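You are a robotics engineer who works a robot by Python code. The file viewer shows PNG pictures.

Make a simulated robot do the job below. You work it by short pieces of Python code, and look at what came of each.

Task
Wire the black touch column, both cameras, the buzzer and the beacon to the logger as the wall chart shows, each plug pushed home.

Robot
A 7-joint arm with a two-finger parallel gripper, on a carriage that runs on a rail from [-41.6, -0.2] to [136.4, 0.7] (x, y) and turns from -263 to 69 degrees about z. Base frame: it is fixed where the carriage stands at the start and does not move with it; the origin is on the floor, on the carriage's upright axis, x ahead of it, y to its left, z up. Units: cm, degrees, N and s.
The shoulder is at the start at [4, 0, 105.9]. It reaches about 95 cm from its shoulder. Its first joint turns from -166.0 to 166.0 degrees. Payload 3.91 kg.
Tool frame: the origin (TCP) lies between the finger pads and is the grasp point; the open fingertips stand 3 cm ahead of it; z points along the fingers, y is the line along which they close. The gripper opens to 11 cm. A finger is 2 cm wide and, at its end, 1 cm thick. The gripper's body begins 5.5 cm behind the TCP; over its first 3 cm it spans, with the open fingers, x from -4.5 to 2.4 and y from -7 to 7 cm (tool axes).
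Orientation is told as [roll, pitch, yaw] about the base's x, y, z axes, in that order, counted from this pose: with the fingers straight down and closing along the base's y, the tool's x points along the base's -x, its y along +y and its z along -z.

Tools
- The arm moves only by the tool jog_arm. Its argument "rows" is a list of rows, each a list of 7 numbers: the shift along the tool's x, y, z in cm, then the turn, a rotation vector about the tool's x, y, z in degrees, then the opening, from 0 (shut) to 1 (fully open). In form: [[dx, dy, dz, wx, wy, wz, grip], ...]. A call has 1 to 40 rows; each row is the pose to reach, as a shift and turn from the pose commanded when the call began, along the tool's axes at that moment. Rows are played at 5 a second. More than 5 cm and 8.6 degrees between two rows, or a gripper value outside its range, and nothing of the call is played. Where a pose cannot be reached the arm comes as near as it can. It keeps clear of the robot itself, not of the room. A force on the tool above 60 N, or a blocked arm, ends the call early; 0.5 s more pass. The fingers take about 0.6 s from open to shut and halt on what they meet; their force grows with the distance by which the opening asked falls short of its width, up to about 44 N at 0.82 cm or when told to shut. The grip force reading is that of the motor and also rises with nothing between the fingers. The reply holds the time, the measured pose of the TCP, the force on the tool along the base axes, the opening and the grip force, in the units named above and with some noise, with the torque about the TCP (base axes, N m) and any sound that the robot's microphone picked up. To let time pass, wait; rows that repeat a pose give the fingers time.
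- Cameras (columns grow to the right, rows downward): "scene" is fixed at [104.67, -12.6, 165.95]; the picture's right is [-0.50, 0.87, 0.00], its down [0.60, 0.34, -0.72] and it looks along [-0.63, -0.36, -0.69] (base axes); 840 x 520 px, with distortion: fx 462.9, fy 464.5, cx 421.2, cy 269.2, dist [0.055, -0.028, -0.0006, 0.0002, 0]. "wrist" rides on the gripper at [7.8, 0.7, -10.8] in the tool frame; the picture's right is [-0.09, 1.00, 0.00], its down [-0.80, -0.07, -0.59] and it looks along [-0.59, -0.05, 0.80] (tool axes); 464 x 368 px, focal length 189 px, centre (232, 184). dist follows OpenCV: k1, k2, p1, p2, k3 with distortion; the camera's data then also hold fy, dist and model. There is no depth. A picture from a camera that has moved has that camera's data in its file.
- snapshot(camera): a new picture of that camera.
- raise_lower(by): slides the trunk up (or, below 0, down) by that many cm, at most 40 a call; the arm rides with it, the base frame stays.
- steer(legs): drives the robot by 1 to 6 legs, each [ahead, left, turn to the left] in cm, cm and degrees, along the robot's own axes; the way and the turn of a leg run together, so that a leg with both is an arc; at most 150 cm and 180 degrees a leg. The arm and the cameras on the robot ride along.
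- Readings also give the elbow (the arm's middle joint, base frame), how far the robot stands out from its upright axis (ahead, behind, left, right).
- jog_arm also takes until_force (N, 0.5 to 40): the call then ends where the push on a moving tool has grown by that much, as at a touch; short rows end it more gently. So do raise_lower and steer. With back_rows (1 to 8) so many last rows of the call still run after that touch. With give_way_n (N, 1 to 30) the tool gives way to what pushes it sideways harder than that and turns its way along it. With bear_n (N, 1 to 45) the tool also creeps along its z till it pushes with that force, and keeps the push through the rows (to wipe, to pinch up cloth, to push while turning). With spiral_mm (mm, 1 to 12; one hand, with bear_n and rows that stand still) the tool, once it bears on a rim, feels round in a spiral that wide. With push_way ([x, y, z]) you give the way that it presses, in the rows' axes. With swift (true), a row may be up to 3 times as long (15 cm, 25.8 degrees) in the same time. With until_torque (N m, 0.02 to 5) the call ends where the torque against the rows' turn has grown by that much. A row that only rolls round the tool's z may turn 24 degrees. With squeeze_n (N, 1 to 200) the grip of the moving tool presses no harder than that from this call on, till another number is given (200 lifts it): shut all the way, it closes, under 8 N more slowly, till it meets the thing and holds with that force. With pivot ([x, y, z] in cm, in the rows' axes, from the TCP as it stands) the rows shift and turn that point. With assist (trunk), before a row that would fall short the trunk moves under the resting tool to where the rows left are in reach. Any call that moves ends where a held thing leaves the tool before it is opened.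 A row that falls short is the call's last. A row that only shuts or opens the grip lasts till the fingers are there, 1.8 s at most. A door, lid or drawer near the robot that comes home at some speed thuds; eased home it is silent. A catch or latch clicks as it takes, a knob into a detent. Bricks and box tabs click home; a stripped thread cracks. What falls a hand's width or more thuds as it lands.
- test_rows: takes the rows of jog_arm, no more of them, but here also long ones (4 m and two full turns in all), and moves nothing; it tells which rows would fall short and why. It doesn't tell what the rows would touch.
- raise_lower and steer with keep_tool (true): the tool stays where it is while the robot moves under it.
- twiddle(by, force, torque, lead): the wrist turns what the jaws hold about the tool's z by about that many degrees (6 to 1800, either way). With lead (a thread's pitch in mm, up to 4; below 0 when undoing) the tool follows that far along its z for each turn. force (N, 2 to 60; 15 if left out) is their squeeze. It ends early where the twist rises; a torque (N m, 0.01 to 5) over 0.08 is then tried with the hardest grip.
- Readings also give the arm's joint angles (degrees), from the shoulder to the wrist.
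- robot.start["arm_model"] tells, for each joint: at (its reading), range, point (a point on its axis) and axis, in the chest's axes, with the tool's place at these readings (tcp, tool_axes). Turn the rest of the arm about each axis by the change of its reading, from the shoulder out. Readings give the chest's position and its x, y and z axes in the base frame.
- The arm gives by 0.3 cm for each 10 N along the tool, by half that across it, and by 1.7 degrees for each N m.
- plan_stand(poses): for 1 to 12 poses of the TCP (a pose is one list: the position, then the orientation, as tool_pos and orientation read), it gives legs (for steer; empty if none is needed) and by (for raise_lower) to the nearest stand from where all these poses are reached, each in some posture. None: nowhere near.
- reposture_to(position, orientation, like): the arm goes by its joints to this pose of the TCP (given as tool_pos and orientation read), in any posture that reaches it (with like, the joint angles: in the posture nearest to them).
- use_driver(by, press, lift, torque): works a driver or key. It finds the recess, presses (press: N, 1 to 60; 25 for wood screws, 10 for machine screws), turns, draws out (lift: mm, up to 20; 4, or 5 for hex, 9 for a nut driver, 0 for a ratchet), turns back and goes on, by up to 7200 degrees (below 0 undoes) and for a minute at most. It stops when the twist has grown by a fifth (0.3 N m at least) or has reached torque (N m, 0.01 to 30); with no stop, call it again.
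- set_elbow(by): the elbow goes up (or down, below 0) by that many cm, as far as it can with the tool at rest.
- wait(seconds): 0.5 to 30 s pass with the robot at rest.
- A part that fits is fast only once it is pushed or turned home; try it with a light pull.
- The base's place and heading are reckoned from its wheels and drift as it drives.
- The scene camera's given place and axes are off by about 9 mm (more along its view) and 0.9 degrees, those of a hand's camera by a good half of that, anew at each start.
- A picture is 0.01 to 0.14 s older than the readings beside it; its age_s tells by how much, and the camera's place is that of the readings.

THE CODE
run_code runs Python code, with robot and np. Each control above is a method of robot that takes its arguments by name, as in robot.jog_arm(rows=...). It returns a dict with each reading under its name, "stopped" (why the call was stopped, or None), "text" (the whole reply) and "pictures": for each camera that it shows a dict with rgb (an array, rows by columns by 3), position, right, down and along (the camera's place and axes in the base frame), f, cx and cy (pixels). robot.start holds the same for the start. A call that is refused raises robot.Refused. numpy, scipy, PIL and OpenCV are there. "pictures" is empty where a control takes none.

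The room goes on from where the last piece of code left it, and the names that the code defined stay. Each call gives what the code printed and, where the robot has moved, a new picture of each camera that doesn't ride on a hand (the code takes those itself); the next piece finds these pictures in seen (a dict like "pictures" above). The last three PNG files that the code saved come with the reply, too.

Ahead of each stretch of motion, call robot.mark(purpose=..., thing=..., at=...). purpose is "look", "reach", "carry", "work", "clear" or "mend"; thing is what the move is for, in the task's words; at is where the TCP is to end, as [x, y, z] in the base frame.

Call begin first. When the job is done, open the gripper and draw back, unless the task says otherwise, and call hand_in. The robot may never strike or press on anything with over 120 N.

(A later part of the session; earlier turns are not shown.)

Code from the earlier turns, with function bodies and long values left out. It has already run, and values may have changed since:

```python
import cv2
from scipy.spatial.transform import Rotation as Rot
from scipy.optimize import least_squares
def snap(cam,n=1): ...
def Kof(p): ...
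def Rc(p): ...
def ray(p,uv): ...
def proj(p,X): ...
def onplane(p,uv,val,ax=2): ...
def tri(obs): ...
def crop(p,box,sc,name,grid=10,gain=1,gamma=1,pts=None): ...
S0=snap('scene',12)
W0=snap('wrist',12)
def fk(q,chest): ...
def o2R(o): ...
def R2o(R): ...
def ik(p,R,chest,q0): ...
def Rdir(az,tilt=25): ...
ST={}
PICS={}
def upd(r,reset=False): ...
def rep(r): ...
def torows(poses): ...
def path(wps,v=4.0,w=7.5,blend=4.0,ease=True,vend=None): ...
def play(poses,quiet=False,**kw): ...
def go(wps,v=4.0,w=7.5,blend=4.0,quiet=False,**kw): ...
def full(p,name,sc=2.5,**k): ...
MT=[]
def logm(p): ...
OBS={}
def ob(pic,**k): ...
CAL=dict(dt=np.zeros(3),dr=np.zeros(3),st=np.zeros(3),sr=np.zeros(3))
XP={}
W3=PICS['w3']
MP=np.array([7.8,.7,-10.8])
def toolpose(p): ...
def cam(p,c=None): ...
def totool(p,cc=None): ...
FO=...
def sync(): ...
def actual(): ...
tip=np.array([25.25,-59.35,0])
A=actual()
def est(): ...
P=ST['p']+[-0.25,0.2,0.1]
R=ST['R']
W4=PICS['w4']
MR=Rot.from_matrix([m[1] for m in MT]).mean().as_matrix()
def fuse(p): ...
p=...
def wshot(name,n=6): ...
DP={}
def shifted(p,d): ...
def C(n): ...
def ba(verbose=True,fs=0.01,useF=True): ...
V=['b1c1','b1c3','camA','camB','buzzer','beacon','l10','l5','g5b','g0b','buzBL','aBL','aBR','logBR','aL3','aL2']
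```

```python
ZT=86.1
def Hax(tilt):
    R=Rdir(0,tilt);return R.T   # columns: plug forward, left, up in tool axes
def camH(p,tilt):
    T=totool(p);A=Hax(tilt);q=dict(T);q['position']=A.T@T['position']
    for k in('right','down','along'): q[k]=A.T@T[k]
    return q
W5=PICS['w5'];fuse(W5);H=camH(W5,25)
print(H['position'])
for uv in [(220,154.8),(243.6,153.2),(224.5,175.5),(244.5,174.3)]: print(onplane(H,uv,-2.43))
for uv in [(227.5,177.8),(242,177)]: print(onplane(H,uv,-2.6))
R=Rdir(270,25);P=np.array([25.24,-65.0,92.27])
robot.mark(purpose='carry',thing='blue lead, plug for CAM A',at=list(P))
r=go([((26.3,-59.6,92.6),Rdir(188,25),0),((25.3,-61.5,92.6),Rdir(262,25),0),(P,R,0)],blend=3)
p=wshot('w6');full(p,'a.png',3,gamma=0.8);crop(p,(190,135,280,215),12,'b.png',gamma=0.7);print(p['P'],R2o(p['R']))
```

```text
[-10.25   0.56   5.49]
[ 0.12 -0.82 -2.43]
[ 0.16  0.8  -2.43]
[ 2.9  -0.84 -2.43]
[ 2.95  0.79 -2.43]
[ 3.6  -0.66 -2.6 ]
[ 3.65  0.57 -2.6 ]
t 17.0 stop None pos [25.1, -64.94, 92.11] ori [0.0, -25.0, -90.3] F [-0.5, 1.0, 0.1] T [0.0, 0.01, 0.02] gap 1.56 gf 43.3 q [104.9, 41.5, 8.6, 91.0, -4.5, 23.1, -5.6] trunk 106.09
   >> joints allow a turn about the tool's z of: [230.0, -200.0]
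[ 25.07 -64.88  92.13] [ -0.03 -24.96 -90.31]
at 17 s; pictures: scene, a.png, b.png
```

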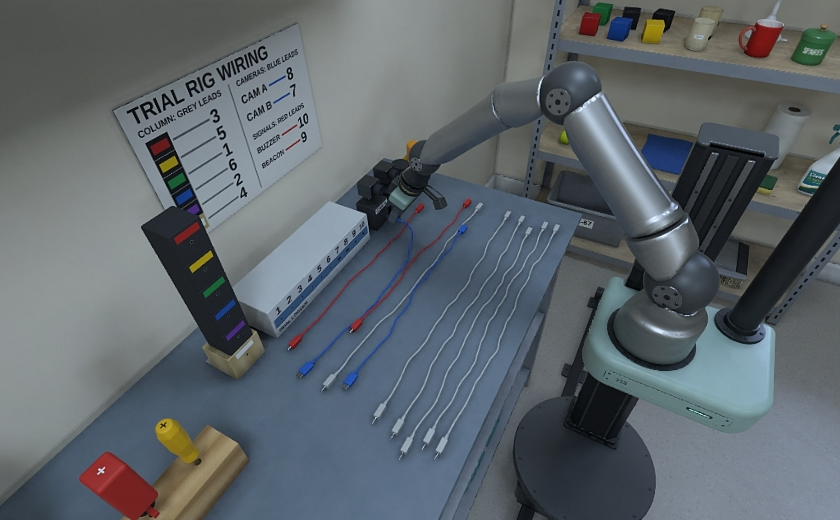

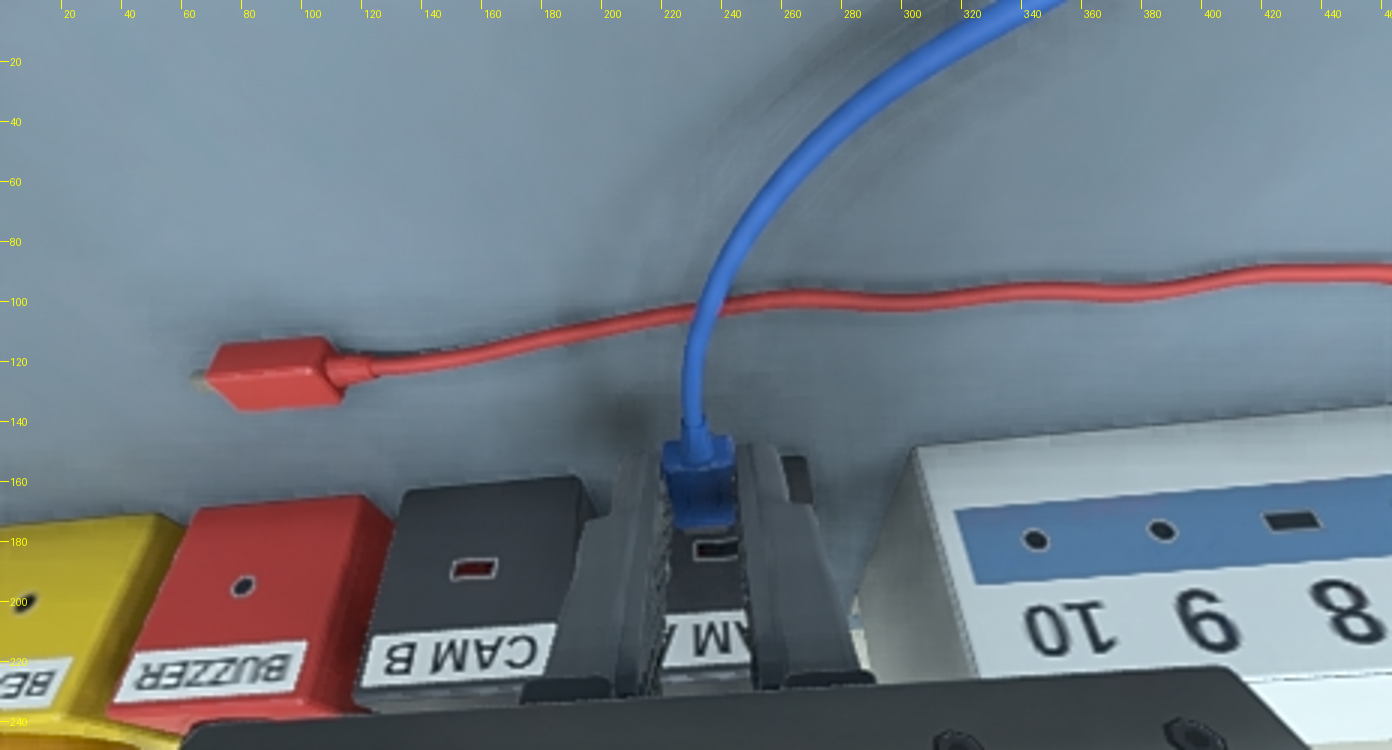

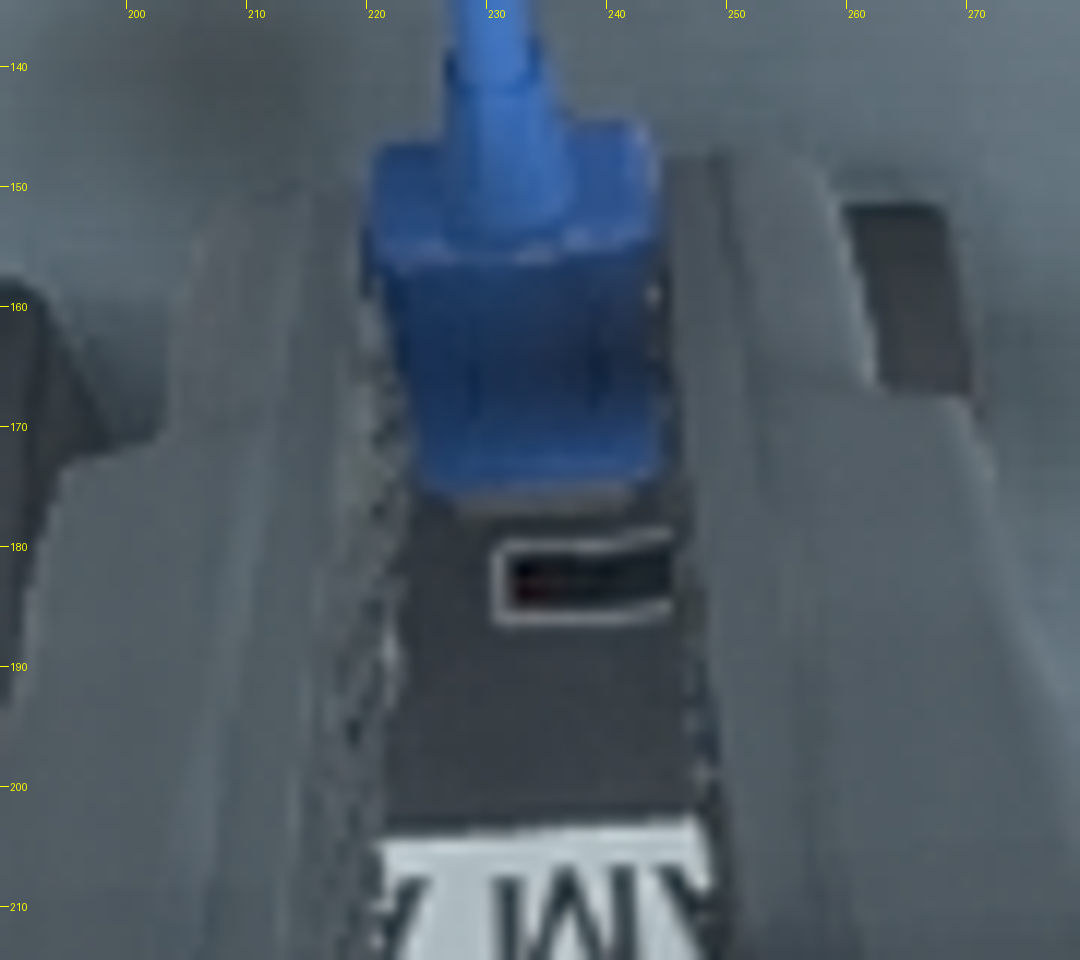

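```python
W6=PICS['w6']
crop(W6,(0,155,200,240),7,'a.png',gamma=0.8)
crop(W6,(295,135,464,200),8,'b.png',gamma=0.8)
def blob(p,uv,rx,ry=None,it=3):
    ry=ry or rx;g=p['rgb'].max(2);uv=np.array(uv,float)
    for _ in range(it):
        x0,y0=int(round(uv[0])),int(round(uv[1]));X,Y=np.meshgrid(np.arange(x0-rx,x0+rx+1),np.arange(y0-ry,y0+ry+1))
        X=np.clip(X,0,g.shape[1]-1);a=g[Y,X];rim=np.r_[a[0],a[-1],a[:,0],a[:,-1]]
        bg=np.median(rim);w=np.clip((bg-a)/(bg-a.min())-.3,0,.4)
        uv=np.array([(w*X).sum(),(w*Y).sum()])/w.sum()
    return uv
for n,uv,rx,ry in [('beacon',(8,200.5),6,6),('buzzer',(81,195),6,6),('camB',(157.5,189),10,5),('l10',(345,179.5),7,6),('l9',(387,176.3),7,6),('l8',(430.5,173),12,6)]:
    b=blob(W6,uv,rx,ry);print(n,b,proj(C('w6'),XP[n]))
```

```text
beacon [  8.04 200.64] [  2.44 201.52]
buzzer [ 80.58 195.03] [ 77.02 195.31]
camB [157.99 189.04] [156.11 188.61]
l10 [344.91 179.58] [345.88 179.72]
l9 [386.94 176.42] [388.39 176.09]
l8 [430.13 173.17] [432.46 172.67]
at 17 s; pictures: a.png, b.png
```

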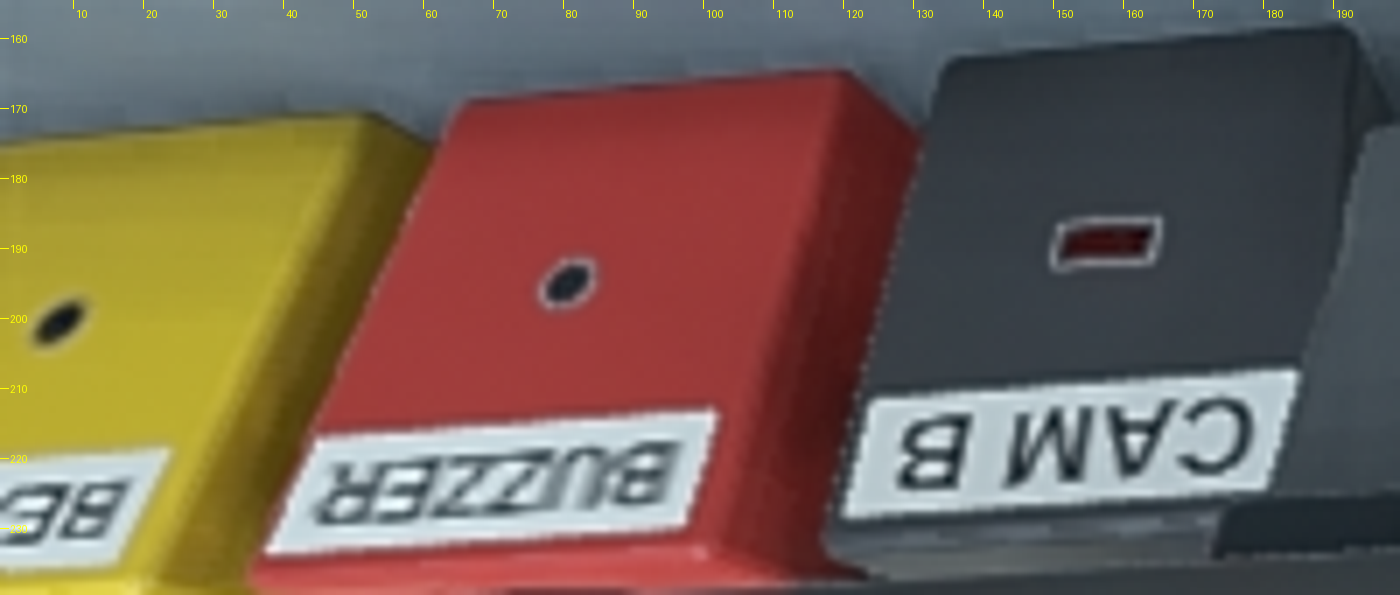

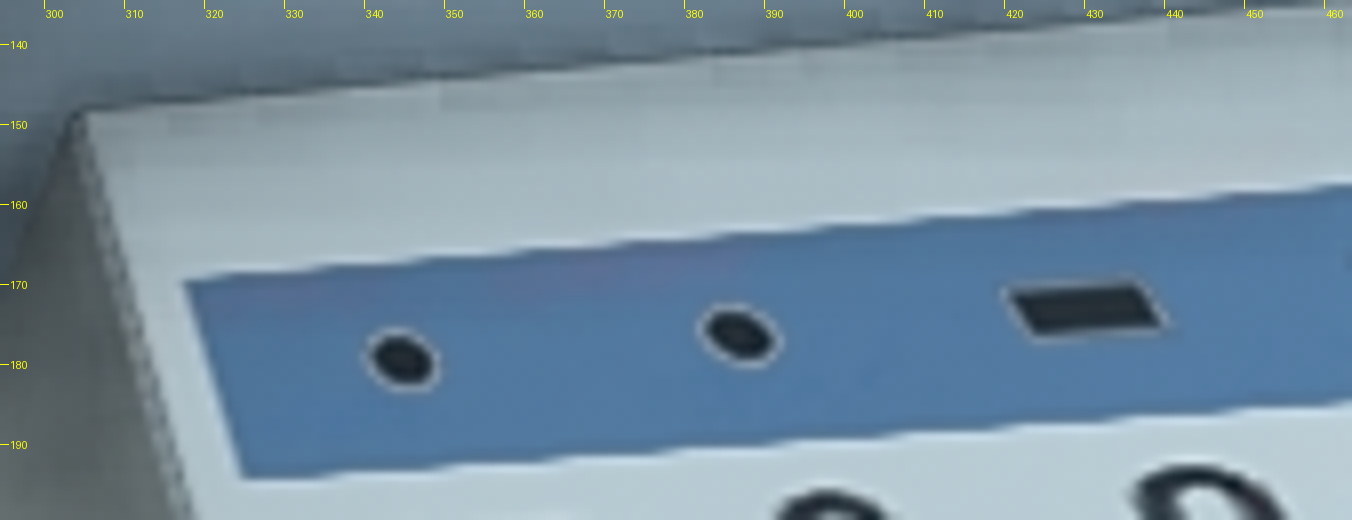

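```python
ob('w6',beacon=(8.04,200.64),buzzer=(80.58,195.03),camB=(157.7,189.1),l10=(344.7,179.5),l9=(386.9,176.4),l8=(430.13,173.17),camA=(238.5,182.6),buzL1=(37,233.8),buzL2=(44.6,216.9),buzL3=(102.2,212.7),buzL4=(97.6,229.8),bL1=(119.7,228.8),bL2=(123.6,211.4),bL3=(185.2,207.1),logBR=(304.6,148.4),aBL=(268.3,151.3))
V=['b1c1','b1c3','camA','camB','buzzer','beacon','l10','l9','l8','l5','g5b','g0b','buzBL','aBL','aBR','logBR','aL3','aL2','buzL2','buzL3','bL2','bL3']
ba(V)
def posefit(n):
    p=PICS[n];d=DP.get(n,np.zeros(6));return p['P']+d[:3],Rot.from_rotvec(np.radians(d[3:])).as_matrix()@p['R']
P,R=posefit('w6');s=Hax(25).T@R.T@(XP['camA']-P);print('socket in H',s)
H=camH(W6,25)
for d in (s[0]-.15,s[0],s[0]+.15): print(onplane(H,(238.5,182.6),d,0))
# plug corners
for z in (-2.43,):
  for uv in [(220.3,154.8),(243.8,153.2),(224.5,175.5),(244.5,174.3)]: print(onplane(H,uv,z))
for uv in [(220.3,146.5),(243.6,144.4)]: print(onplane(H,uv,0.14,0))
P4,R4=posefit('w4');print([Hax(25).T@R4.T@(XP[k]-P4) for k in('b1c1','b1c2','b1c3','b1c4')])
```

```text
{'dt': array([-0.05, -0.23,  1.63]), 'dr': array([-0.22, -0.31,  0.19]), 'st': array([ 0.36,  0.25, -1.43]), 'sr': array([-0.99, -0.11,  1.53])} k% [ 0.11 -0.18 -0.04 -0.  ] fing [0.93 2.89 0.02] 
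sd [0.04 0.06 0.09 0.12 0.15 0.13] rms 0.18196078946039693 cost 44.91594932966258 cam in tool [ 7.03  0.58 -9.35]
big [] fres 0.6338280785422513
{'w0': array([ 0.26,  0.03,  0.03,  0.04, -0.04, -0.06]), 'w1': array([-0.03, -0.02, -0.06, -0.03,  0.04,  0.04]), 'w2': array([ 0.02,  0.05, -0.06,  0.03,  0.02, -0.04]), 'w3': array([ 0.06, -0.06,  0.02,  0.03,  0.05,  0.12]), 'w4': array([-0.05, -0.08,  0.  ,  0.  , -0.02, -0.01]), 'w6': array([-0.02,  0.12,  0.06, -0.02, -0.04, -0.05])}
aBL [ 28.36 -69.7   86.16] [0.07 0.08 0.1 ]
aBR [ 22.18 -69.8   86.12] [0.08 0.08 0.11]
aL2 [ 22.4  -69.66  91.41] [0.08 0.08 0.1 ]
aL3 [ 28.15 -69.54  91.54] [0.09 0.1  0.1 ]
b1c1 [ 26.38 -58.63  86.84] [0.07 0.06 0.1 ]
b1c3 [ 23.72 -60.26  86.89] [0.06 0.06 0.1 ]
bL2 [ 14.76 -69.62  91.48] [0.07 0.08 0.09]
bL3 [ 20.41 -69.67  91.49] [0.07 0.08 0.09]
beacon [  2.26 -69.67  89.49] [0.1  0.08 0.11]
buzBL [ 13.04 -69.85  86.14] [0.09 0.15 0.17]
buzL2 [  7.13 -69.63  91.49] [0.09 0.08 0.1 ]
buzL3 [ 12.77 -69.58  91.51] [0.08 0.09 0.1 ]
buzzer [  9.92 -69.64  89.5 ] [0.08 0.08 0.1 ]
camA [ 25.24 -69.67  89.46] [0.06 0.07 0.09]
camB [ 17.59 -69.68  89.45] [0.07 0.08 0.09]
g0b [  6.69 -49.26  87.03] [0.09 0.07 0.13]
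g5b [  6.08 -27.44  87.29] [0.13 0.14 0.19]
l10 [ 34.38 -69.45  90.06] [0.1  0.14 0.12]
l5 [ 51.76 -69.44  90.01] [0.19 0.16 0.14]
l8 [ 41.3  -69.45  90.06] [0.14 0.13 0.12]
l9 [ 37.85 -69.46  90.05] [0.12 0.14 0.12]
logBR [ 31.87 -69.65  86.27] [0.07 0.09 0.11]
socket in H [ 4.91  0.23 -2.74]
[ 4.76  0.22 -2.67]
[ 4.91  0.22 -2.75]
[ 5.06  0.21 -2.83]
[ 0.11 -0.8  -2.43]
[ 0.15  0.82 -2.43]
[ 2.92 -0.85 -2.43]
[ 2.97  0.79 -2.43]
[ 0.14 -0.8  -3.18]
[ 0.14  0.85 -3.19]
[array([ 0.34, -1.01, -2.36]), array([ 0.22,  0.62, -2.28]), array([ 3.02,  0.6 , -2.32]), array([ 3.09, -1.01, -2.34])]
at 17 s; pictures: none, as the robot has not moved
```

```python
def hmove(d,tilt=25):  # shift in plug axes -> base
    return ST['R']@Hax(tilt)@np.array(d,float)
P0_=ST['p'].copy();R=Rot.from_euler('z',0.3,degrees=True).as_matrix()@ST['R']
P1=P0_+hmove([0.5,0.22,0.05]);fw=hmove([1,0,0])
robot.mark(purpose='work',thing='blue lead, plug into CAM A',at=list(P0_+fw*2+hmove([0,.22,.05])))
poses=[(P0_+hmove([0.2,0.15,0.03]),R,0),(P1,R,0)]+[(P1+fw*0.15*k,R,0) for k in range(1,15)]
r=play(poses,until_force=12)
p=wshot('w7');crop(p,(190,135,280,215),12,'b.png',gamma=0.7);print(p['P'],R2o(p['R']),p['P']-W6['P'])
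```

```text
t 20.1 stop stopped in row 13: the force on the tool changed by as much as was asked; the commanded pose now lies on the row's line, as far along as the tool got pos [25.2, -66.65, 92.22] ori [0.0, -24.7, -89.8] F [-1.0, 0.5, 2.4] T [-0.07, 0.02, 0.01] gap 1.56 gf 42.7 q [104.2, 43.6, 8.6, 86.6, -4.4, 25.8, -5.9] trunk 106.09
   >> joints allow a turn about the tool's z of: [220.0, -200.0]
   >> stopped in row 13: the force on the tool changed by as much as was asked; the commanded pose now lies on the row's line, as far along as the tool got
[ 25.24 -66.64  92.26] [  0.03 -24.67 -89.81] [ 0.17 -1.76  0.13]
at 20 s; pictures: scene, b.png
```

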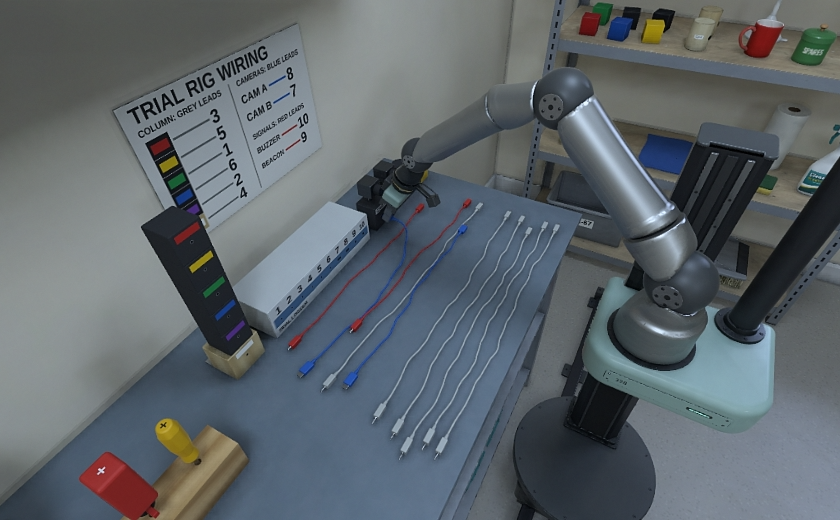

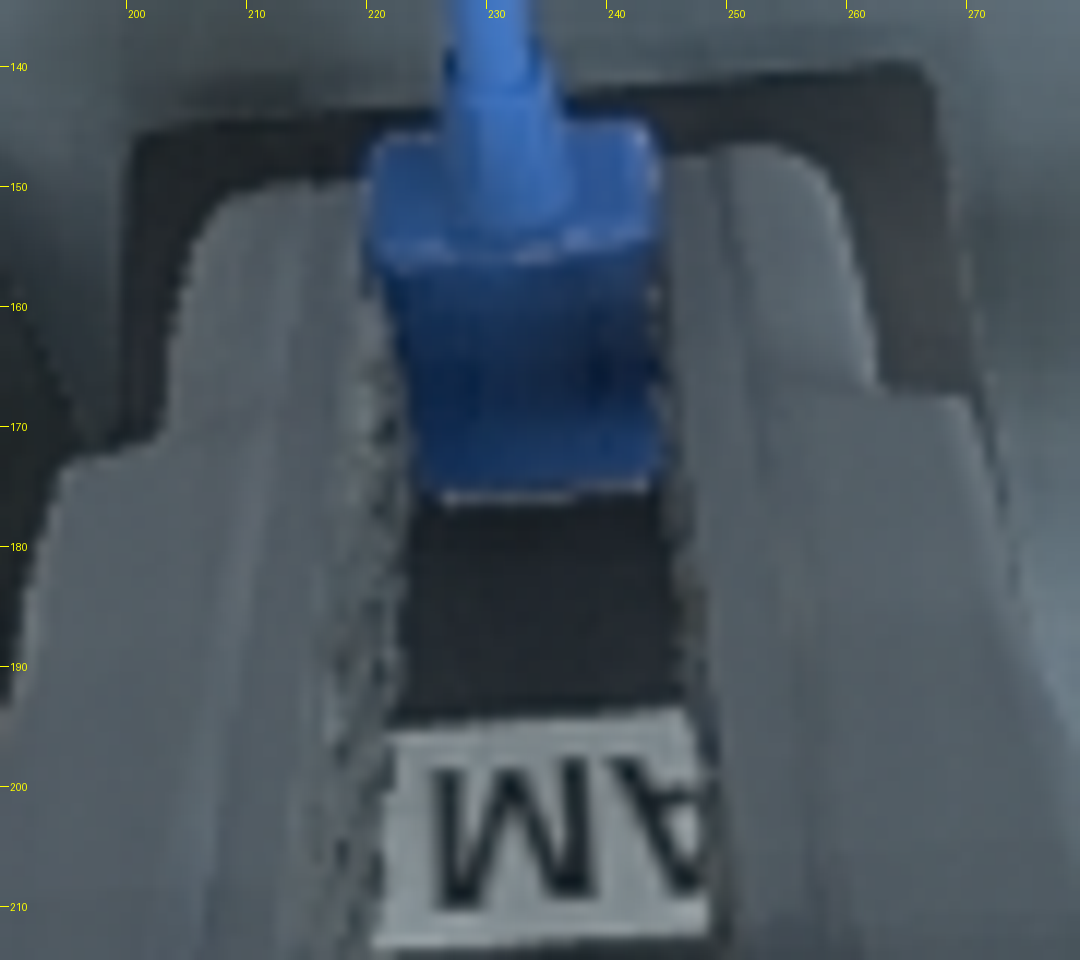

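```python
H=camH(PICS['w7'],25);print(onplane(H,(235,194.2),-2.78+2.02),onplane(H,(235,203.3),-2.75+2.02))
ST['p'],ST['R']=p['P'],p['R']
P1=ST['p'].copy();R=ST['R']
r=play([(P1+fw*0.1*k,R,0) for k in range(1,11)],until_force=24)
p=wshot('w8');crop(p,(190,135,280,215),12,'b.png',gamma=0.7);print(p['P'],R2o(p['R']),p['P']-W6['P'])
```

```text
[ 3.09 -0.07 -0.76] [ 4.88 -0.2  -0.73]
t 22.4 stop None pos [25.14, -66.98, 92.32] ori [0.0, -24.0, -89.8] F [0.1, 15.1, 4.7] T [0.23, 0.04, 0.03] gap 1.56 gf 43.1 q [103.9, 44.5, 8.4, 84.7, -4.4, 27.6, -5.9] trunk 105.92
   >> joints allow a turn about the tool's z of: [220.0, -200.0]
   >> heard: snap
[ 25.13 -66.93  92.3 ] [ -0.01 -23.92 -89.76] [ 0.06 -2.05  0.17]
at 22 s; pictures: scene, b.png
```

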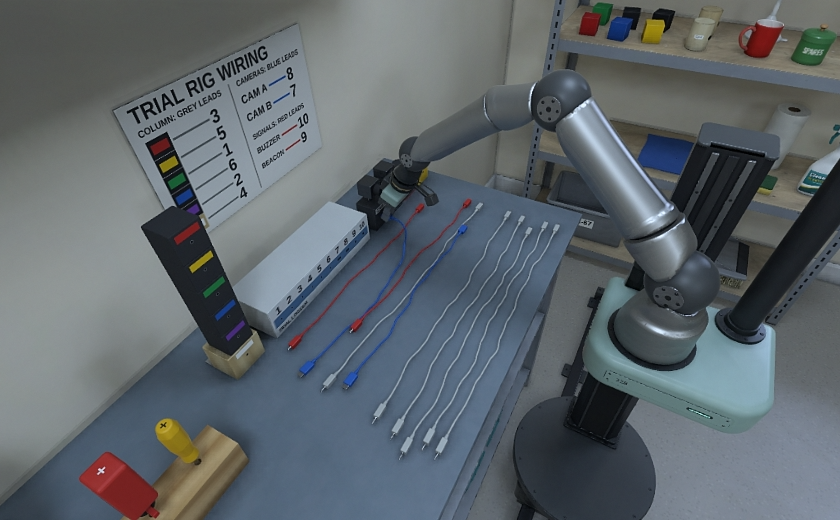

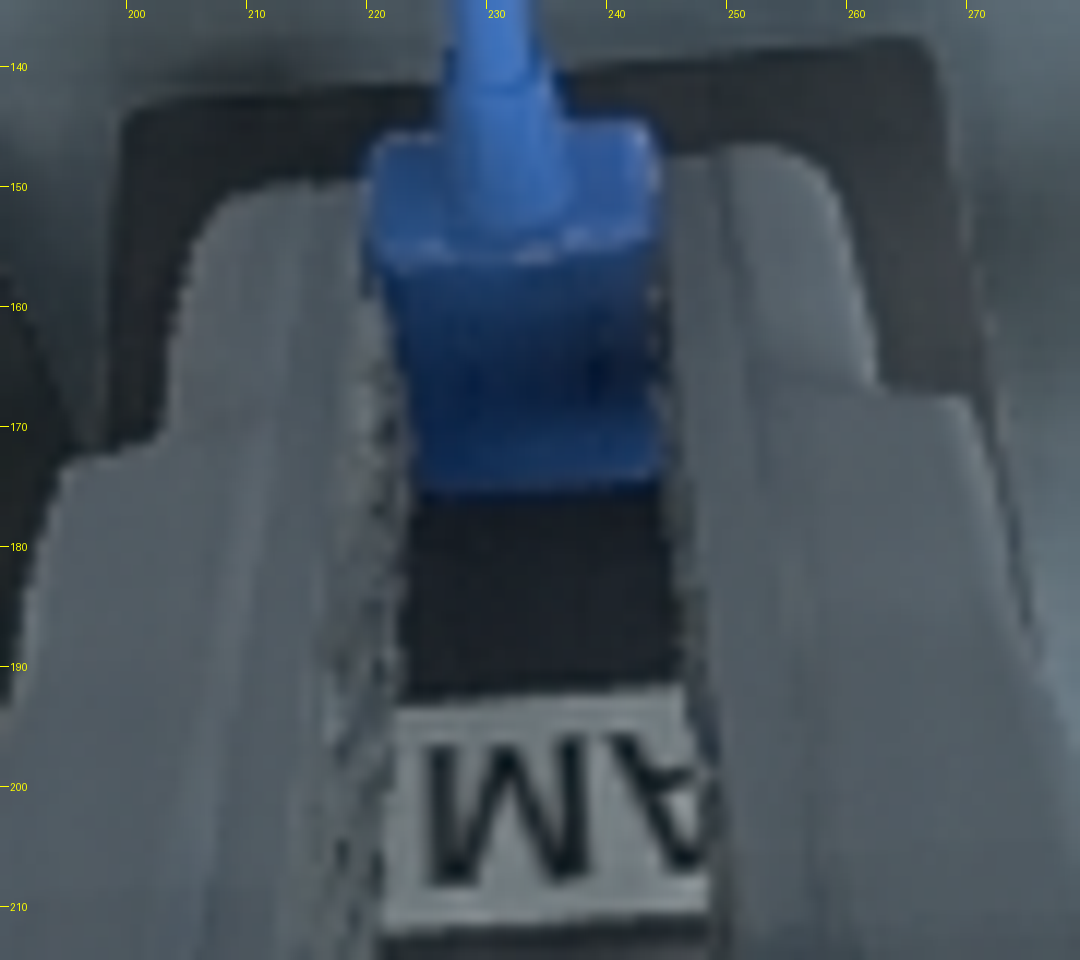

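```python
P1=ST['p'].copy();R=ST['R']
robot.mark(purpose='work',thing='blue lead, light pull at CAM A',at=list(p['P']))
r=play([(P1-fw*d,R,0) for d in (0.3,0.6,0.8,0.8,0.8)])
p=wshot('w9');crop(p,(190,135,280,215),12,'b.png',gamma=0.7);print(p['P'],R2o(p['R']),p['P']-W6['P'],ST['p'])
```

```text
t 23.4 stop None pos [25.16, -66.93, 92.27] ori [0.0, -25.0, -90.0] F [-2.8, -5.3, 0.5] T [-0.15, 0.03, -0.06] gap 1.56 gf 42.8 q [103.8, 43.8, 8.2, 86.2, -4.4, 25.5, -5.7] trunk 105.98
   >> mean force: [-2.09, -5.77, -0.54]
   >> joints allow a turn about the tool's z of: [220.0, -200.0]
[ 25.2  -66.92  92.26] [ -0.06 -25.   -89.93] [ 0.14 -2.03  0.13] [ 25.24 -66.84  92.26]
at 23 s; pictures: scene, b.png
```

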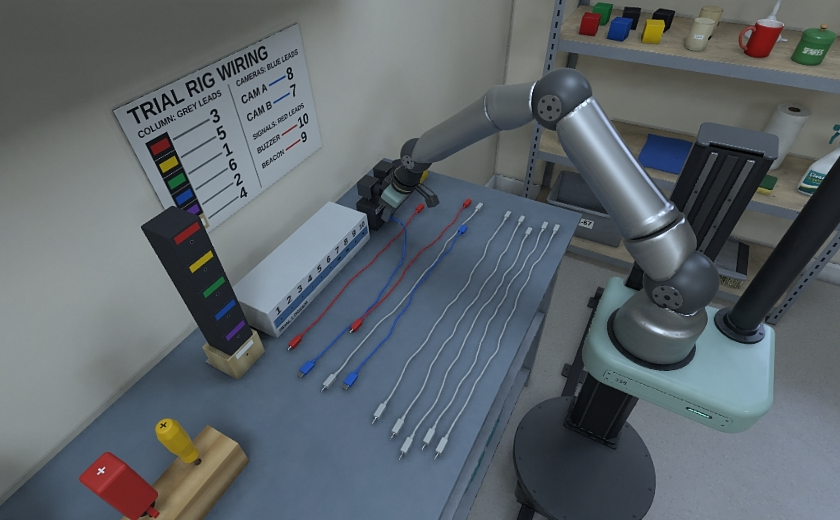

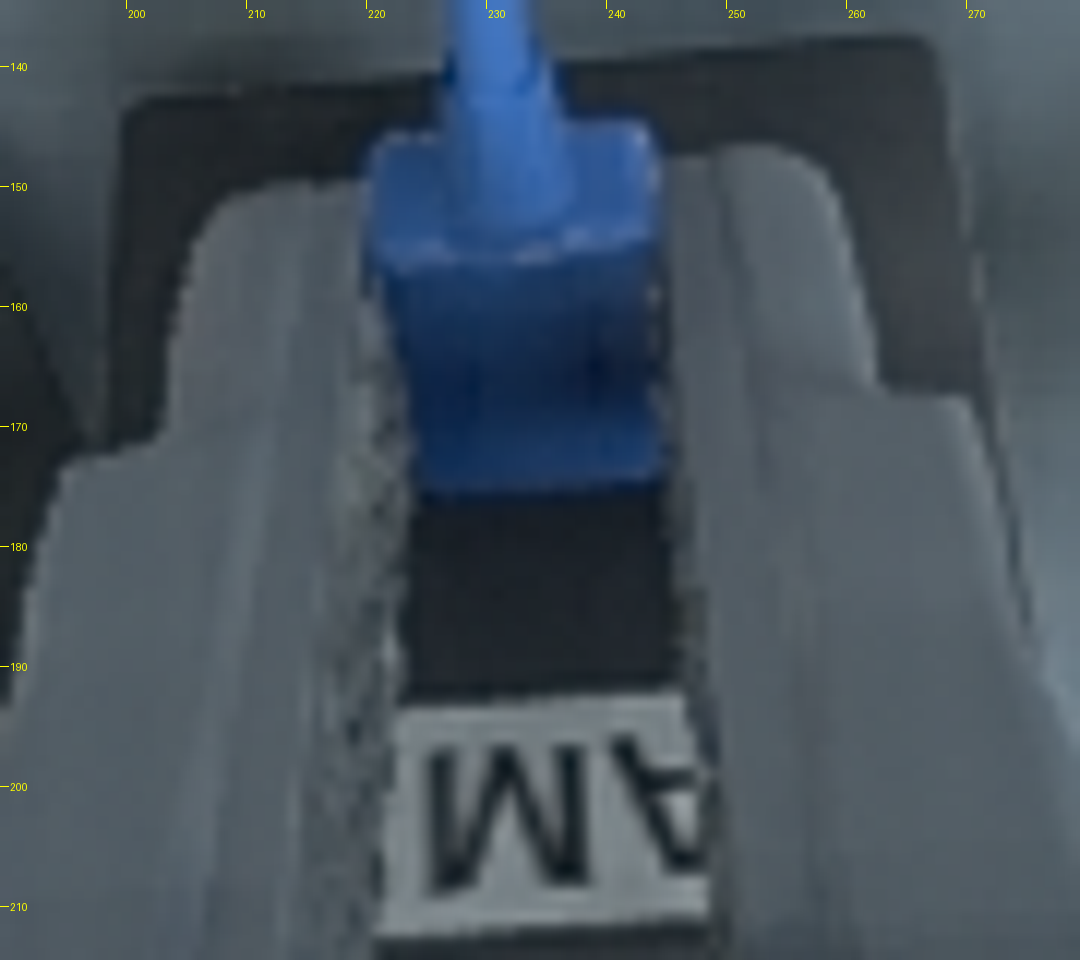

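```python
T=totool(W3)
crop(W3,(0,200,464,368),3,'a.png',gamma=0.6,grid=20)
for n,uv,z in [('rail L',(67,241),-5.5),('rail R',(408,222),-5.5)]: print(n,onplane(T,uv,z),onplane(T,uv,2.4,0))
for n,uv in [('rail top L',(16,303)),('green L',(25,311))]: print(n,onplane(T,uv,2.4,0))
cs=cam(S0)
P,R=W0['P'],W0['R']
# gripper outline in the start scene picture
for n,uv,x in [('green top L',(523.5,31),-2.4),('green top R',(563,35.5),-2.4),('green bot L',(522,41),-2.4),('green bot R',(561,46.5),-2.4),('rail bot L',(520,48.5),-2.4),('rail bot R',(560,54.5),-2.4),('block BL',(532,52),-4.5),('block BR',(543,53.5),-4.5),('block TL',(533.5,38),-4.5),('tipL',(517,78),0),('tipR',(558,86),0)]:
    X=onplane(cs,uv,P[0]-x+DP['w0'][0],0);print(n,R.T@(X-P-DP['w0'][:3]))
print('lensA',tri([(C('w2'),(294,203.5)),(C('w3'),(384.5,215)),(cs,(381,191))]))
print('lensB',tri([(C('w2'),(244.5,207.5)),(cs,(396.3,174))]))
print('camA box top corner',tri([(C('w3'),(399.5,145.7)),(cs,(374.5,208.5))]))
print('logger top',tri([(C('w2'),(333,182.5)),(cs,(365.7,213.5))]),onplane(cs,(267,313),-69.5,1),onplane(cs,(365.7,213.5),-69.5,1))
c6=C('w6')
for uv in [(69,124.5),(109,122.5),(114,133.7),(78.5,136.3)]: print(onplane(c6,uv,87.25))
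print([onplane(c6,uv,y,1) for uv,y in [((75,113.5),-63.45),((108.5,111.8),-63.4)]])
```

```text
rail L [ 2.29 -5.35 -5.5 ] [ 2.4  -5.21 -5.59]
rail R [ 2.24  5.43 -5.5 ] [ 2.4   5.27 -5.63]
rail top L [ 2.4  -5.2  -7.41]
green L [ 2.4  -4.79 -7.59]
green top L [-2.39 -4.99 -9.88]
green top R [ -2.38   5.44 -10.19]
green bot L [-2.39 -5.04 -7.44]
green bot R [-2.39  5.46 -7.58]
rail bot L [-2.4  -5.32 -5.52]
rail bot R [-2.39  5.59 -5.64]
block BL [-4.49 -1.29 -5.94]
block BR [-4.49  1.68 -6.01]
block TL [-4.49 -1.44 -9.33]
tipL [-0.01 -5.85  3.32]
tipR [-0.    6.13  3.42]
lensA (array([ 25.32, -69.15,  97.3 ]), [np.float64(2.423405166658964), np.float64(5.4073224223843805), np.float64(0.6632952602438437)])
lensB (array([ 17.65, -68.92,  97.92]), [np.float64(0.14720866167635352), np.float64(0.11938638990845109)])
camA box top corner (array([ 28.4 , -69.48,  93.58]), [np.float64(2.9672406315000903), np.float64(0.6398646495416371)])
logger top (array([ 32.1 , -69.44,  94.56]), [np.float64(0.7360336517249249), np.float64(0.5046245035628388)]) [ 68.22 -69.5   94.44] [ 32.07 -69.5   94.66]
[ 13.69 -63.17  87.25]
[ 16.54 -63.35  87.25]
[ 16.19 -64.43  87.25]
[ 13.4  -64.34  87.25]
[array([ 13.33, -63.45,  85.77]), array([ 16.12, -63.4 ,  86.05])]
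at 23 s; pictures: a.png
```

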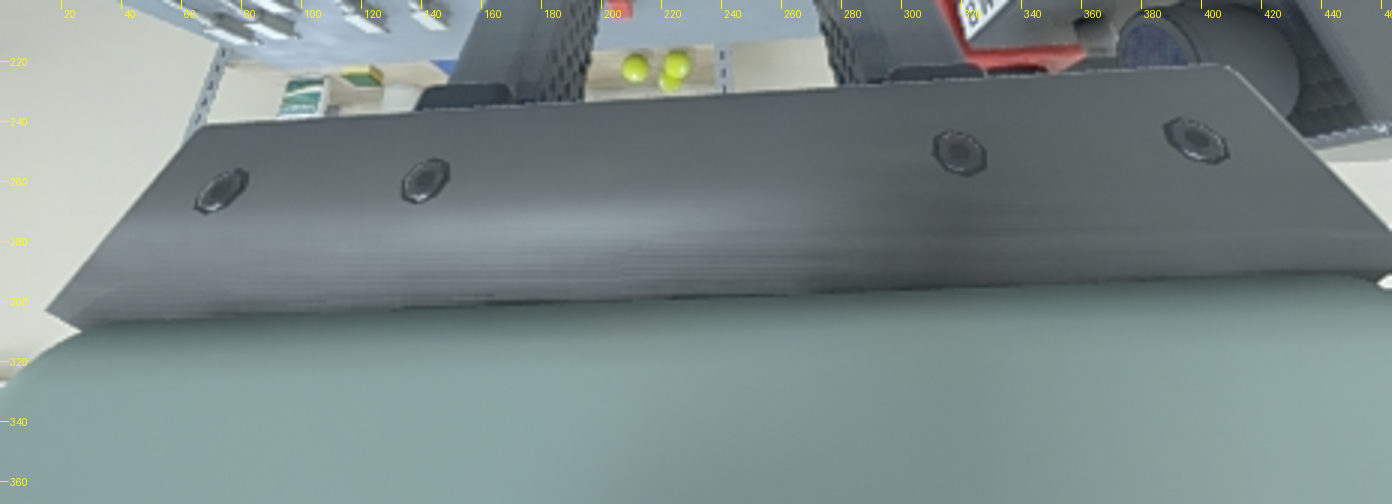

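```python
def dvec(az): return np.array([np.cos(np.radians(az)),np.sin(np.radians(az)),0])
def nudge(p,k=0.5):
    d=p['P']-ST['p'];dr=Rot.from_matrix(p['R']@ST['R'].T).as_rotvec()
    ST['p']=ST['p']+k*d;ST['R']=Rot.from_rotvec(k*dr).as_matrix()@ST['R'];print('cmd offset',d,np.degrees(dr))
ZG=89.3
def gpose(c,az,tilt=25,fwd=1.45,dz=0):
    P=np.array([c[0],c[1],0.])-fwd*dvec(az)
    t=np.radians(tilt);P[2]=ZT+0.17+0.92*np.sin(t)+2.92*np.cos(t)+dz
    return P,Rdir(az,tilt)
def release(g=0.27,relax=0.12):
    P,R=ST['p']+hmove([relax,0,0]),ST['R']
    return [(P,R,g*.6),(P,R,g),(P,R,g)]
def chain(pre,wps,**k):
    """poses 'pre' followed by a smooth path from the last of them"""
    keep=dict(ST);ST['p'],ST['R'],ST['g']=pre[-1]
    out=pre+path(wps,**k);ST.update(keep);return out
ST['p']=ST['p']+[0,0.13,0]
Pg,Rg=gpose((14.95,-63.45),192)
robot.mark(purpose='clear',thing='blue lead at CAM A',at=list(ST['p']+[0,2.5,3.5]))
P=ST['p'].copy();R=ST['R']
play(release(0.3),quiet=True)
robot.mark(purpose='reach',thing='red lead, plug for the buzzer',at=list(Pg+[0.3,0.6,2.8]))
r=go([(P+[0,2.5,3.5],R,0.33),((20,-60.5,95.5),Rdir(215),0.33),(Pg+[0.3,0.6,2.8],Rg,0.33)],blend=3)
p=wshot('w10');nudge(p);full(p,'a.png',3,gamma=0.8)
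```

```text
t 27.6 stop None pos [16.71, -62.68, 92.12] ori [0.0, -25.3, -168.0] F [0.7, -0.5, -0.4] T [0.02, -0.02, -0.01] gap 3.59 gf 0.1 q [77.9, 51.9, -33.7, 79.5, 3.2, 44.4, 67.9] trunk 105.98
   >> joints allow a turn about the tool's z of: [130.0, -280.0]
cmd offset [-0.02 -0.06 -0.02] [-0.12  0.23 -0.03]
at 28 s; pictures: scene, a.png
```

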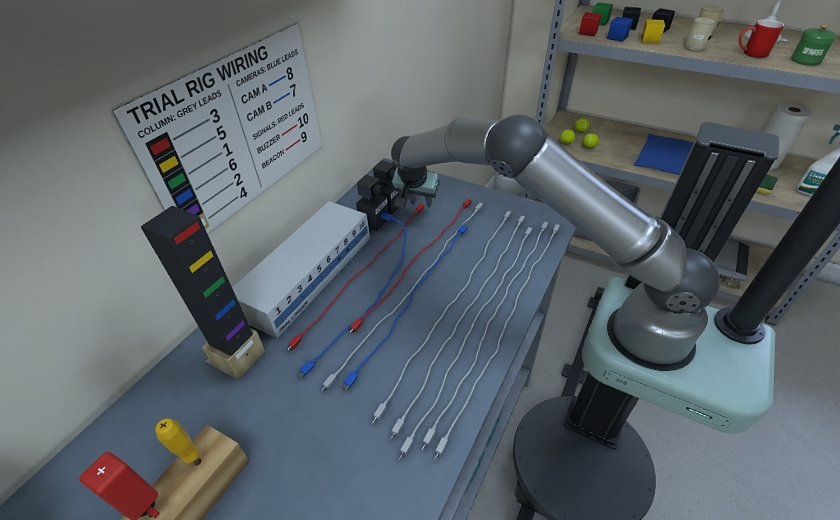

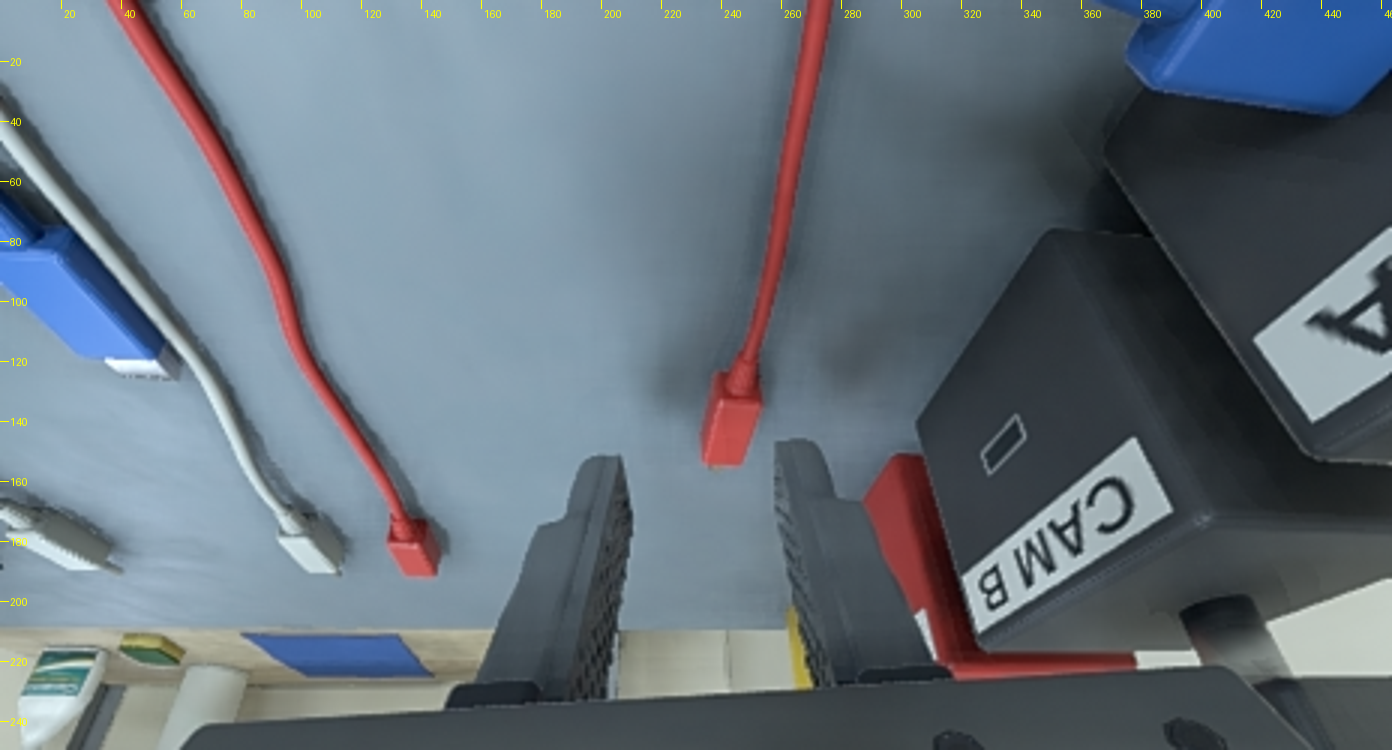

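```python
from scipy.optimize import minimize
DIM=dict(r=[2.8,1.15,1.15],b=[2.75,1.6,0.78],g=[2.8,1.1,1.0])
def boxpts(c,az,dim,pitch=0):
    d=dvec(az);l=np.array([-d[1],d[0],0]);u=np.array([0,0,1.]);t=np.radians(pitch)
    d,u=d*np.cos(t)+u*np.sin(t),u*np.cos(t)-d*np.sin(t)
    return np.array([c+a*dim[0]/2*d+b*dim[1]/2*l+e*dim[2]/2*u for a in(-1,1) for b in(-1,1) for e in(-1,1)]),d,l,u
def score(rgb,kind):
    R,G,B=[rgb[...,i] for i in range(3)];S=R+G+B+1
    if kind=='r': return np.clip((R-G+12)/90,0,1)
    if kind=='b': return np.clip((B-R-40)/50,0,1)
    return np.clip(((R-B)/S*3+0.19)/0.11,0,1)
def sdist(poly,Q):
    h=cv2.convexHull(poly.astype(np.float32),returnPoints=False).ravel();V=poly[h];E=np.roll(V,-1,0)-V
    n=np.c_[E[:,1],-E[:,0]];n/=np.linalg.norm(n,axis=1)[:,None]
    n*=np.sign(((V-V.mean(0))*n).sum(1))[:,None]
    return (Q@n.T-(V*n).sum(1)).max(1)
def fitplug(c,kind,xy,az,freedim=False,name=None,z=None,margin=7):
    z0=ZT if z is None else z
    x=np.r_[xy[0],xy[1],az,DIM[kind]].astype(float)
    M=score(c['rgb'],kind)
    def model(x):
        ctr=np.array([x[0],x[1],z0+x[5]/2]);B,d,l,u=boxpts(ctr,x[2],x[3:6])
        boot=np.array([ctr-d*(x[3]/2+s)+r*(np.cos(a)*l+np.sin(a)*u) for s,r in((0,.33),(1.0,.25)) for a in np.arange(8)*np.pi/4])
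        return proj(c,B),proj(c,boot)
    for sg in (3.0,1.5,.7,.7):
        b,bt=model(x);lo_=np.floor(b.min(0)-margin).astype(int);hi_=np.ceil(b.max(0)+margin).astype(int)
        X,Y=np.meshgrid(np.arange(max(lo_[0],0),min(hi_[0],M.shape[1])),np.arange(max(lo_[1],0),min(hi_[1],M.shape[0])));Q=np.c_[X.ravel(),Y.ravel()].astype(float)
        m=cv2.GaussianBlur(M,(0,0),sg-.5)[Y,X].ravel() if sg>1 else M[Y,X].ravel()
        keep=sdist(b,Q)<2+2*sg;Q=Q[keep];m=m[keep]
        def f(y):
            xx=y if freedim else np.r_[y,x[3:]]
            b,bt=model(xx);s=np.minimum(sdist(b,Q),sdist(bt,Q))
            return 1/(1+np.exp(np.clip(s/(sg*.55),-30,30)))-m
        s=least_squares(f,x if freedim else x[:3],loss='soft_l1',f_scale=.3,x_scale=([.1,.1,3,.1,.1,.1] if freedim else [.1,.1,3]))
        x=s.x if freedim else np.r_[s.x,x[3:]]
    b,bt=model(x)
    if name:
        m_=b.mean(0);box=(int(m_[0])-50,int(m_[1])-40,int(m_[0])+50,int(m_[1])+40);crop(c,box,9,name,pts=b,gamma=.85)
    print('plug fit',x,'rms',np.sqrt(np.mean(s.fun**2)).round(3));return x
x=fitplug(C('w10'),'r',(14.95,-63.85),177,name='a.png')
x=fitplug(C('w10'),'r',(14.95,-63.85),177,True)
x=fitplug(C('w6'),'r',(14.95,-63.85),177,True)
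x=fitplug(C('w2'),'r',(6.7,-53),180,True)
x=fitplug(C('w2'),'g',(6.7,-49.2),180,True,name='b.png')
x=fitplug(C('w3'),'b',(25.1,-59.4),180,True)
```

```text
plug fit [ 14.6  -63.93 178.59   2.8    1.15   1.15] rms 0.097
plug fit [ 14.61 -63.92 178.56   2.64   1.19   1.2 ] rms 0.079
plug fit [ 14.77 -63.88 178.43   2.64   1.16   1.18] rms 0.064
plug fit [  6.62 -52.97 176.54   2.72   1.15   1.26] rms 0.078
plug fit [  6.04 -49.66 175.32   2.47   1.02  -0.  ] rms 0.338
plug fit [ 25.36 -59.41 180.38   2.05   1.7    1.43] rms 0.087
at 28 s; pictures: a.png, b.png
```

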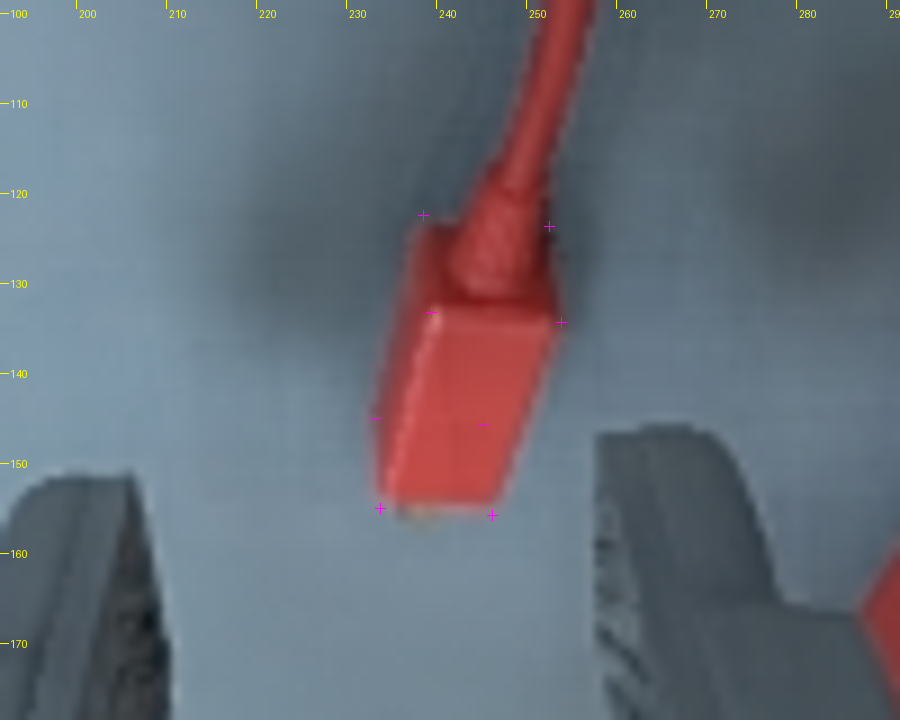

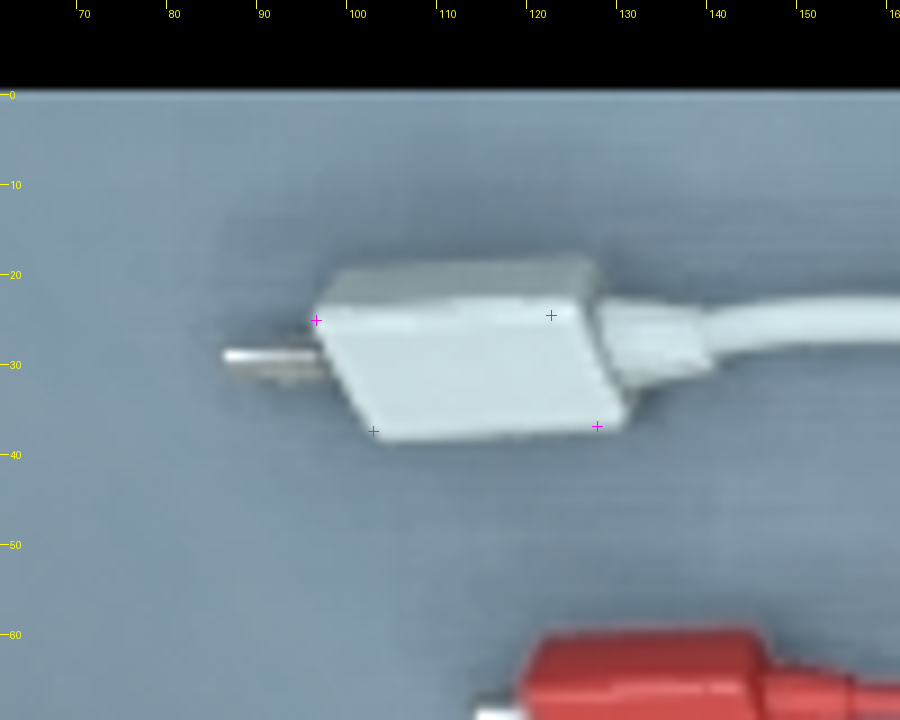

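```python
DIM['r']=[2.7,1.18,1.2]
def grasp(Pg,Rg,g,thing,via=None):
    robot.mark(purpose='reach',thing=thing,at=list(Pg))
    r=play(path((via or [])+[(Pg,Rg,g)],v=1.0,blend=1.0),until_force=5,quiet=True)
    if r['stopped']: return r
    return play([(Pg,Rg,0.0)])
Pg,Rg=gpose((14.65,-63.57),192,dz=0.05);print(Pg)
r=grasp(Pg,Rg,0.33,'red lead, plug for the buzzer')
p=wshot('w11');crop(p,(190,125,280,205),12,'b.png',gamma=0.7);print(p['P'],R2o(p['R']))
```

```text
[ 16.07 -63.27  89.36]
t 30.0 stop None pos [15.98, -63.41, 89.21] ori [0.1, -24.7, -168.2] F [-0.5, 0.4, -0.1] T [0.0, -0.03, 0.0] gap 1.17 gf 44.0 q [79.6, 55.2, -32.6, 77.5, 4.3, 43.2, 67.6] trunk 105.98
   >> mean force: [0.04, 0.23, 0.0]
   >> joints allow a turn about the tool's z of: [130.0, -280.0]
[ 16.07 -63.37  89.28] [   0.12  -24.7  -168.14]
at 30 s; pictures: scene, b.png
```

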